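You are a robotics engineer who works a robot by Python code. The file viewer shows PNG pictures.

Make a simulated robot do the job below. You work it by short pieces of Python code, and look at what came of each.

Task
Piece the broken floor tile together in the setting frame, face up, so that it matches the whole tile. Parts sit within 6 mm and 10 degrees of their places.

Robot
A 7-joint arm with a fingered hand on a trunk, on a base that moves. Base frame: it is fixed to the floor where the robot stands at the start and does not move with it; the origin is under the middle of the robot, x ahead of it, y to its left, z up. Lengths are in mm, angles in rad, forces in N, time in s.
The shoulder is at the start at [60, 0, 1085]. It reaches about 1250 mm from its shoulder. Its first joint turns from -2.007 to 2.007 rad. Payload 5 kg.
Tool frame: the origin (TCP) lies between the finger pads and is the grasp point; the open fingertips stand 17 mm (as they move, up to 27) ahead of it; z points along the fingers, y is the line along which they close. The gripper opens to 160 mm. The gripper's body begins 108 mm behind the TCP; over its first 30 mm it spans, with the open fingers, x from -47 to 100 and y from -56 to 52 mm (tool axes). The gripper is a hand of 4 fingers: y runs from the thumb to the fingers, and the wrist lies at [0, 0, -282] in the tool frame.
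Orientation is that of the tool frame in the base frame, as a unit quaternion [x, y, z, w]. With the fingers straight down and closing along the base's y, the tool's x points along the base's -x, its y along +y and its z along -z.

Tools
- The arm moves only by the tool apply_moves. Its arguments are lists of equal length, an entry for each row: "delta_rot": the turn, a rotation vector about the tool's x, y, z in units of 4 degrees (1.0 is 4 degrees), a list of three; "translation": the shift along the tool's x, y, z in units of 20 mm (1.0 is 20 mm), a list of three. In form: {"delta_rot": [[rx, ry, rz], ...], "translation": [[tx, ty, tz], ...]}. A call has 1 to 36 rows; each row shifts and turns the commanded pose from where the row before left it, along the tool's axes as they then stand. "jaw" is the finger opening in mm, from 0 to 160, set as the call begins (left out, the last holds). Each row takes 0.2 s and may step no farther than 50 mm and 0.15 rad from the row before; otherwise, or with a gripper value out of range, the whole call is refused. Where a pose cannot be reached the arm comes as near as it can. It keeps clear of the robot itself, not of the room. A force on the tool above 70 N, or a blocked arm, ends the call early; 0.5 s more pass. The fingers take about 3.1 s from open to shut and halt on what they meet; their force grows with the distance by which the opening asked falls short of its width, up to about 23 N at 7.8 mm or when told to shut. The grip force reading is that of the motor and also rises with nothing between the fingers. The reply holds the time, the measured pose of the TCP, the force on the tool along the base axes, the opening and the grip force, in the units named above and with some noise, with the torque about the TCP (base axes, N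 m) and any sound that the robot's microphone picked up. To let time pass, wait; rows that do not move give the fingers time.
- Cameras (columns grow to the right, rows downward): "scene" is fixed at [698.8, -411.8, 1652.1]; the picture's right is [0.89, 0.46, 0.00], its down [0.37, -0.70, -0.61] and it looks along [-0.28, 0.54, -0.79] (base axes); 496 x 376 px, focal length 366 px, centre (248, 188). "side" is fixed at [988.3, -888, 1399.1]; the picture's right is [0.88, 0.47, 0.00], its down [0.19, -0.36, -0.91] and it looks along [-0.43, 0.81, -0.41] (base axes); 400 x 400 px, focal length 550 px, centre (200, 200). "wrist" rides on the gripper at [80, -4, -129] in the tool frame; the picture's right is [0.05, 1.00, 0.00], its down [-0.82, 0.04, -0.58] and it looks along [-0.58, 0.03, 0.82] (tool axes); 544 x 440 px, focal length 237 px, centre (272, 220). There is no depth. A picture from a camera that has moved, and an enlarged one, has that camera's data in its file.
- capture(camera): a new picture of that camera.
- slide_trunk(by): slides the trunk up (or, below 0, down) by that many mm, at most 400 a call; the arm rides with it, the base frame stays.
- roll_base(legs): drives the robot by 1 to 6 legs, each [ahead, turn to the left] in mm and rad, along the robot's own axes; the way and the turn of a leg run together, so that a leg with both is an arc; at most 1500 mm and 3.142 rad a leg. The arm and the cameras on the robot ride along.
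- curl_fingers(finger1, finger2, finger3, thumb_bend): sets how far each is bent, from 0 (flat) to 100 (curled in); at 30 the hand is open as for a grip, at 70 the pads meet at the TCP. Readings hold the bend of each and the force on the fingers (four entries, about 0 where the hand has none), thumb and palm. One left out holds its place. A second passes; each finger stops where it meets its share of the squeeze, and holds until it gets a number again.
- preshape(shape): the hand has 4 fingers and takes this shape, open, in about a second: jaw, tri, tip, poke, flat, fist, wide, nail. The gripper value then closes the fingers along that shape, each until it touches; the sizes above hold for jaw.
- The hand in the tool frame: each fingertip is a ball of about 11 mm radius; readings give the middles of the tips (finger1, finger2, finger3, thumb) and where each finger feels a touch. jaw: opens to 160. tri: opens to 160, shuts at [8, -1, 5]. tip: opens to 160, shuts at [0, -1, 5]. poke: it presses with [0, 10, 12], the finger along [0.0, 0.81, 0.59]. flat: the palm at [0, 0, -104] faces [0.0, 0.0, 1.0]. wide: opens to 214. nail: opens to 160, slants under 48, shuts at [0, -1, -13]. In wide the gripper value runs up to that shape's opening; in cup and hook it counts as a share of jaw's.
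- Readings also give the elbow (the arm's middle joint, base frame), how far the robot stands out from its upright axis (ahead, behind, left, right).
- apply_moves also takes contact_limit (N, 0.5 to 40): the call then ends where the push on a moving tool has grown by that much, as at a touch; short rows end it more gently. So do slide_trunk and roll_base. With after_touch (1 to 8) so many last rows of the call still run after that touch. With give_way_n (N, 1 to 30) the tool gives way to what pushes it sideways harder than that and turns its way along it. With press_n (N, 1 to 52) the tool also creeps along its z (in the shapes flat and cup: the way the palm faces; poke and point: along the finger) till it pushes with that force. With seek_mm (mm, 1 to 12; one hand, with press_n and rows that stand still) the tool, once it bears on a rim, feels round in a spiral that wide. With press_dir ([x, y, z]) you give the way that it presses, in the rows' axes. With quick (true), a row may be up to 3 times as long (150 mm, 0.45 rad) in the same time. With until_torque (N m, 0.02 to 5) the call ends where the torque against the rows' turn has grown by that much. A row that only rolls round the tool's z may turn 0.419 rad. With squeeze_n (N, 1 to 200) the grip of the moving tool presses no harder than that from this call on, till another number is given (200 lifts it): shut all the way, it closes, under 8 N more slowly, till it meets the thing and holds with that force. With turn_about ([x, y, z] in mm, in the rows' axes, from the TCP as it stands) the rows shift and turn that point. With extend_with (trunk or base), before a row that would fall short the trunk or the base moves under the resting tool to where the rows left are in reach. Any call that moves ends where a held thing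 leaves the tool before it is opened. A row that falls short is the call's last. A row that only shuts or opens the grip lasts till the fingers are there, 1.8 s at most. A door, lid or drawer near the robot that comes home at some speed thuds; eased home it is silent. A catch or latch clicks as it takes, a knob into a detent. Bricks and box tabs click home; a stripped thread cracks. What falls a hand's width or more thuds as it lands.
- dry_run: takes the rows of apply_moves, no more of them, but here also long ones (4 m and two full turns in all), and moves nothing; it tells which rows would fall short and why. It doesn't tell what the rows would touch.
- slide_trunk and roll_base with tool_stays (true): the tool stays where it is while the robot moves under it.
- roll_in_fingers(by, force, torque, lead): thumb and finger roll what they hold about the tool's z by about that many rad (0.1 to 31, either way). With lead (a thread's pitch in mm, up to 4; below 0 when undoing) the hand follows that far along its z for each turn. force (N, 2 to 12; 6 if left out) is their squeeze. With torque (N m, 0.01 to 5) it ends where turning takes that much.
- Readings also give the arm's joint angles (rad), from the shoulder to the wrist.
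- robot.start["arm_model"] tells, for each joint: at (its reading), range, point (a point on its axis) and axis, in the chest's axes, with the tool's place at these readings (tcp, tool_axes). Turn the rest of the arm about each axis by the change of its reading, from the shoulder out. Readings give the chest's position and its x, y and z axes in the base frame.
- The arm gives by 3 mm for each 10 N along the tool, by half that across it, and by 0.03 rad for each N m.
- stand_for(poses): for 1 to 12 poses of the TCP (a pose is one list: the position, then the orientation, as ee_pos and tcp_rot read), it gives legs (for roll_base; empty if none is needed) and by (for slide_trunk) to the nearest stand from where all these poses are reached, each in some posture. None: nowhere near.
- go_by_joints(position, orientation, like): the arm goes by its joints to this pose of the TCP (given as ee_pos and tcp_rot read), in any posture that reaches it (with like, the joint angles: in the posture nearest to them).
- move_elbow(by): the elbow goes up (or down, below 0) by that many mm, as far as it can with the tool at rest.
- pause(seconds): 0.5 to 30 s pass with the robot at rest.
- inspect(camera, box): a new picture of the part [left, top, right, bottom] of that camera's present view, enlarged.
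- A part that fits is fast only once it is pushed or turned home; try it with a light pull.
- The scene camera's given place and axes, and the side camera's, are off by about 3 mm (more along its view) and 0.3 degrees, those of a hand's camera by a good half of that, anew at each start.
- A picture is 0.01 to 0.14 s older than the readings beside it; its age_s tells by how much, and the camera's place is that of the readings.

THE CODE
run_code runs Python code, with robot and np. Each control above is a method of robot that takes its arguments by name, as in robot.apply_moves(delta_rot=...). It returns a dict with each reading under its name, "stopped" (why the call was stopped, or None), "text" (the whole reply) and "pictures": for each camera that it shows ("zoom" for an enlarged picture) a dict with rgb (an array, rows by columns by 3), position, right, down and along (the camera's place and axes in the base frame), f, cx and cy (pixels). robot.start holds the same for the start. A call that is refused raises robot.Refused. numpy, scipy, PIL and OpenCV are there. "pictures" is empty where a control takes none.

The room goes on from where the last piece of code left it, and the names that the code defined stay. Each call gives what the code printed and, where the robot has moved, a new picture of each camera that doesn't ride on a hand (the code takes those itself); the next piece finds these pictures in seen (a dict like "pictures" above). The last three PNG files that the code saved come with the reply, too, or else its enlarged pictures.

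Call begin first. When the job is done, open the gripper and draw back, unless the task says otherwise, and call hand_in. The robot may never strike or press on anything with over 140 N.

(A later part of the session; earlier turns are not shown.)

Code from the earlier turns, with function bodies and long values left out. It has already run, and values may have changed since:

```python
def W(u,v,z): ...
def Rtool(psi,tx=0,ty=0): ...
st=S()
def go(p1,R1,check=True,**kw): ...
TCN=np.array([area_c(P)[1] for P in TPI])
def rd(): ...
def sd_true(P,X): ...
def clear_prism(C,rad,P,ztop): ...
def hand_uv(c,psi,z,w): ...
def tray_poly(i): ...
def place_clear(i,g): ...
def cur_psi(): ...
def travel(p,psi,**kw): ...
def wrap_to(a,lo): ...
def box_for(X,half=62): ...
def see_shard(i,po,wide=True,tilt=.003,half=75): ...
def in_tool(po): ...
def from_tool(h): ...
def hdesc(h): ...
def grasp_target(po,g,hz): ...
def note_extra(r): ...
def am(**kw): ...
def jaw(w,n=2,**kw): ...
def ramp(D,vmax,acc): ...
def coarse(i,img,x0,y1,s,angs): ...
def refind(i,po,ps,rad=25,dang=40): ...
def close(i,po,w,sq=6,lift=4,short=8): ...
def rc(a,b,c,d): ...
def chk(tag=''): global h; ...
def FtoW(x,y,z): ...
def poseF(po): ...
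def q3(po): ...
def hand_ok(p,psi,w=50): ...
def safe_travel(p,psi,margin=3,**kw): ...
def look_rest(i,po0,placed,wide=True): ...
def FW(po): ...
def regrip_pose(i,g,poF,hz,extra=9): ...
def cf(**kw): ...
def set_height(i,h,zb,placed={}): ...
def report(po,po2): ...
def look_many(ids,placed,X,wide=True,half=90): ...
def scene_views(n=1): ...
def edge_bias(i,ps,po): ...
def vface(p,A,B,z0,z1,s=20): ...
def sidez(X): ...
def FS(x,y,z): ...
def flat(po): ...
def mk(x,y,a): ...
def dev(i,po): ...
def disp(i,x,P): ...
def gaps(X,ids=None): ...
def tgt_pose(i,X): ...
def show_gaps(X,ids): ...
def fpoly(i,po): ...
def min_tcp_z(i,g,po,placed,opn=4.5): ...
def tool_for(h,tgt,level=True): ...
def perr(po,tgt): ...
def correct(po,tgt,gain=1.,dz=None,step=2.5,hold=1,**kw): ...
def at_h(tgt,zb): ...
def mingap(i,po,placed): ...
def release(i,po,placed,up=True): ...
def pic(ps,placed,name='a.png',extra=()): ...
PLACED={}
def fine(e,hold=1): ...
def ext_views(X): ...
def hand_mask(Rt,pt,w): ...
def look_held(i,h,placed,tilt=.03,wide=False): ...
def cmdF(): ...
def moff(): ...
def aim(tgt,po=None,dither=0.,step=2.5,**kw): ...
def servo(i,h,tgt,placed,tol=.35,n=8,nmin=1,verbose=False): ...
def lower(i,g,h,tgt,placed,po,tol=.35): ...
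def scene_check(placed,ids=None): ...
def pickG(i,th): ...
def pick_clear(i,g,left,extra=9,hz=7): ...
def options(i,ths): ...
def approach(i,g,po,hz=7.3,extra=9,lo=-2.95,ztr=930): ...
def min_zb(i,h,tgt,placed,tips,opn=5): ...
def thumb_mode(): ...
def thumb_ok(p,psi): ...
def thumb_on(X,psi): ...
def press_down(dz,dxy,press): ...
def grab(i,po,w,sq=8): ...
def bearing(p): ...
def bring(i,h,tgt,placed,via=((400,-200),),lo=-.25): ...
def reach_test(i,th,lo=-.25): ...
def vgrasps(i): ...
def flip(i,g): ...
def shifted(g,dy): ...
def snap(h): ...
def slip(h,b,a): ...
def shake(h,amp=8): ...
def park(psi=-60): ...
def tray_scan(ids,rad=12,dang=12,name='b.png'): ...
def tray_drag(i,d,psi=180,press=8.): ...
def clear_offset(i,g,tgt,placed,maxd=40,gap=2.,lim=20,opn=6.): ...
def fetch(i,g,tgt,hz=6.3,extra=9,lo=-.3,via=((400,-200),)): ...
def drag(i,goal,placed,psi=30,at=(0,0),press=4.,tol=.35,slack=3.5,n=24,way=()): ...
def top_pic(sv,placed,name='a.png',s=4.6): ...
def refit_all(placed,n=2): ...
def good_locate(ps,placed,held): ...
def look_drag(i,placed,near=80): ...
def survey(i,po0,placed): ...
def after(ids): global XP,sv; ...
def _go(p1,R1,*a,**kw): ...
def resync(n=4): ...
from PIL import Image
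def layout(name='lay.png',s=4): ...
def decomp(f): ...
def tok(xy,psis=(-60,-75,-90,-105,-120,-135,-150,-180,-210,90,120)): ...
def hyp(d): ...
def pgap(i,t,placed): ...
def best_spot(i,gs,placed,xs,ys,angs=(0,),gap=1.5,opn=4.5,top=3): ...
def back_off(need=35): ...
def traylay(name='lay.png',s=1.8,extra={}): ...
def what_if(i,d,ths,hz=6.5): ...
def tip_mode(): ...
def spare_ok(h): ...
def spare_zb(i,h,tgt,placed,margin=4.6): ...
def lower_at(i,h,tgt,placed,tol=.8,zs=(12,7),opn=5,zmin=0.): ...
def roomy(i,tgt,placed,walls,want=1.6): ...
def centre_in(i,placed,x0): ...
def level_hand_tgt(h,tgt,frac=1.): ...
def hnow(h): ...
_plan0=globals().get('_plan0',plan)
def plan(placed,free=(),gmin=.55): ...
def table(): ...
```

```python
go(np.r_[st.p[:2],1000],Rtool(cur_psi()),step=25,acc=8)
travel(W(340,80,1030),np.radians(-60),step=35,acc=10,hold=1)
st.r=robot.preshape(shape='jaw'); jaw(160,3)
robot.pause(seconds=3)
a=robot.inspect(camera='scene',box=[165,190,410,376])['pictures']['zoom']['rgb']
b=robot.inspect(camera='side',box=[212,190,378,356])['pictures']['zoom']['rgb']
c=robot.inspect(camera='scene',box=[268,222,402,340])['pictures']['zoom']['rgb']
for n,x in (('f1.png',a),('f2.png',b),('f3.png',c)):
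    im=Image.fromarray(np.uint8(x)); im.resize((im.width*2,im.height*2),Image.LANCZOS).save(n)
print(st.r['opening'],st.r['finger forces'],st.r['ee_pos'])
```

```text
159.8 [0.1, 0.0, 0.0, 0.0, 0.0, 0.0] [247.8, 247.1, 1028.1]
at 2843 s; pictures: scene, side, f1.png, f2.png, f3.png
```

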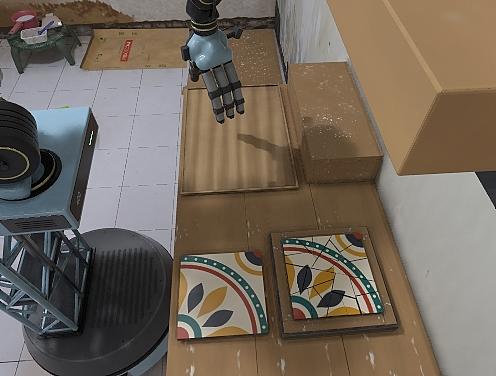

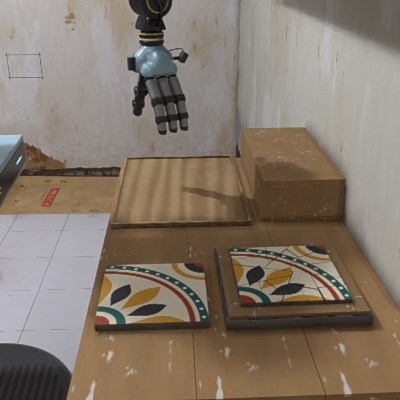

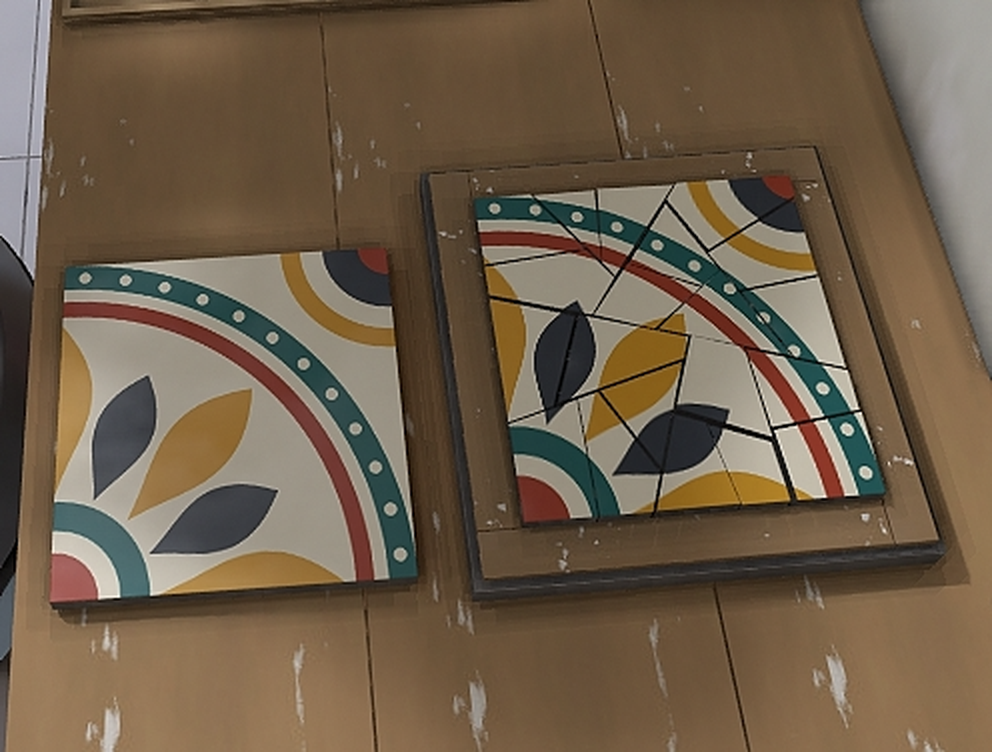

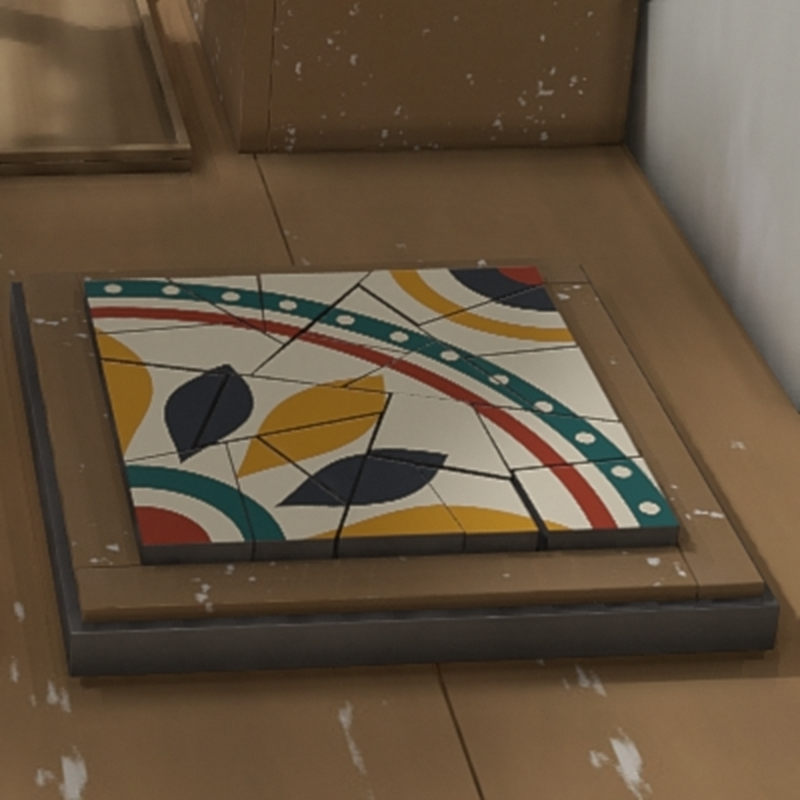

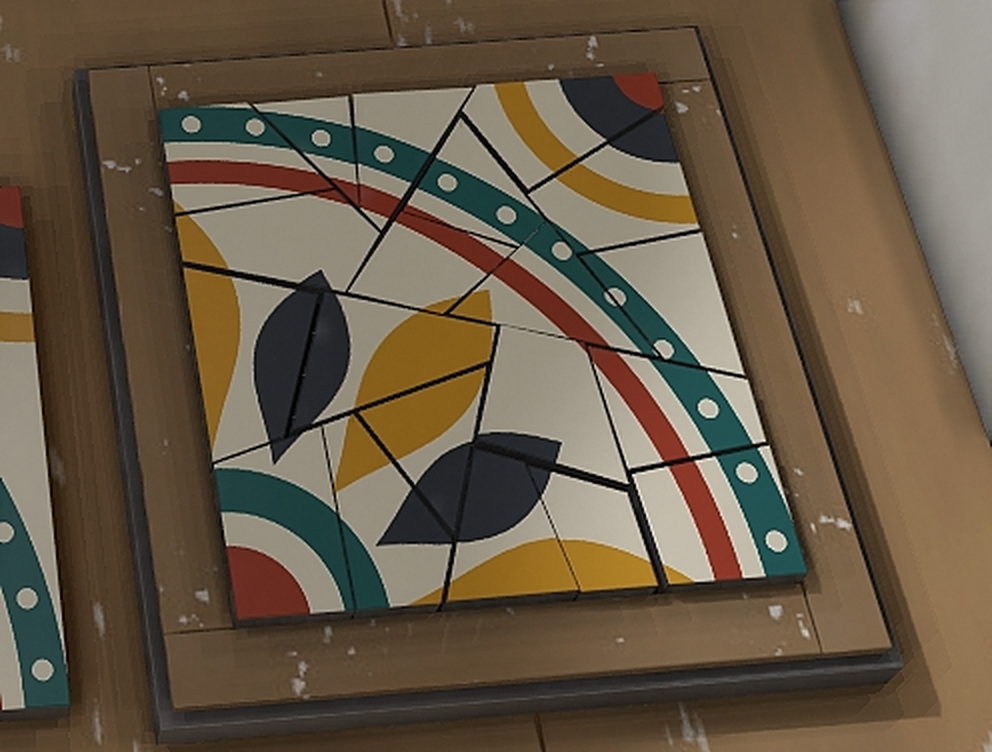

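Request:
hand_in()

```text
Handed in.
```

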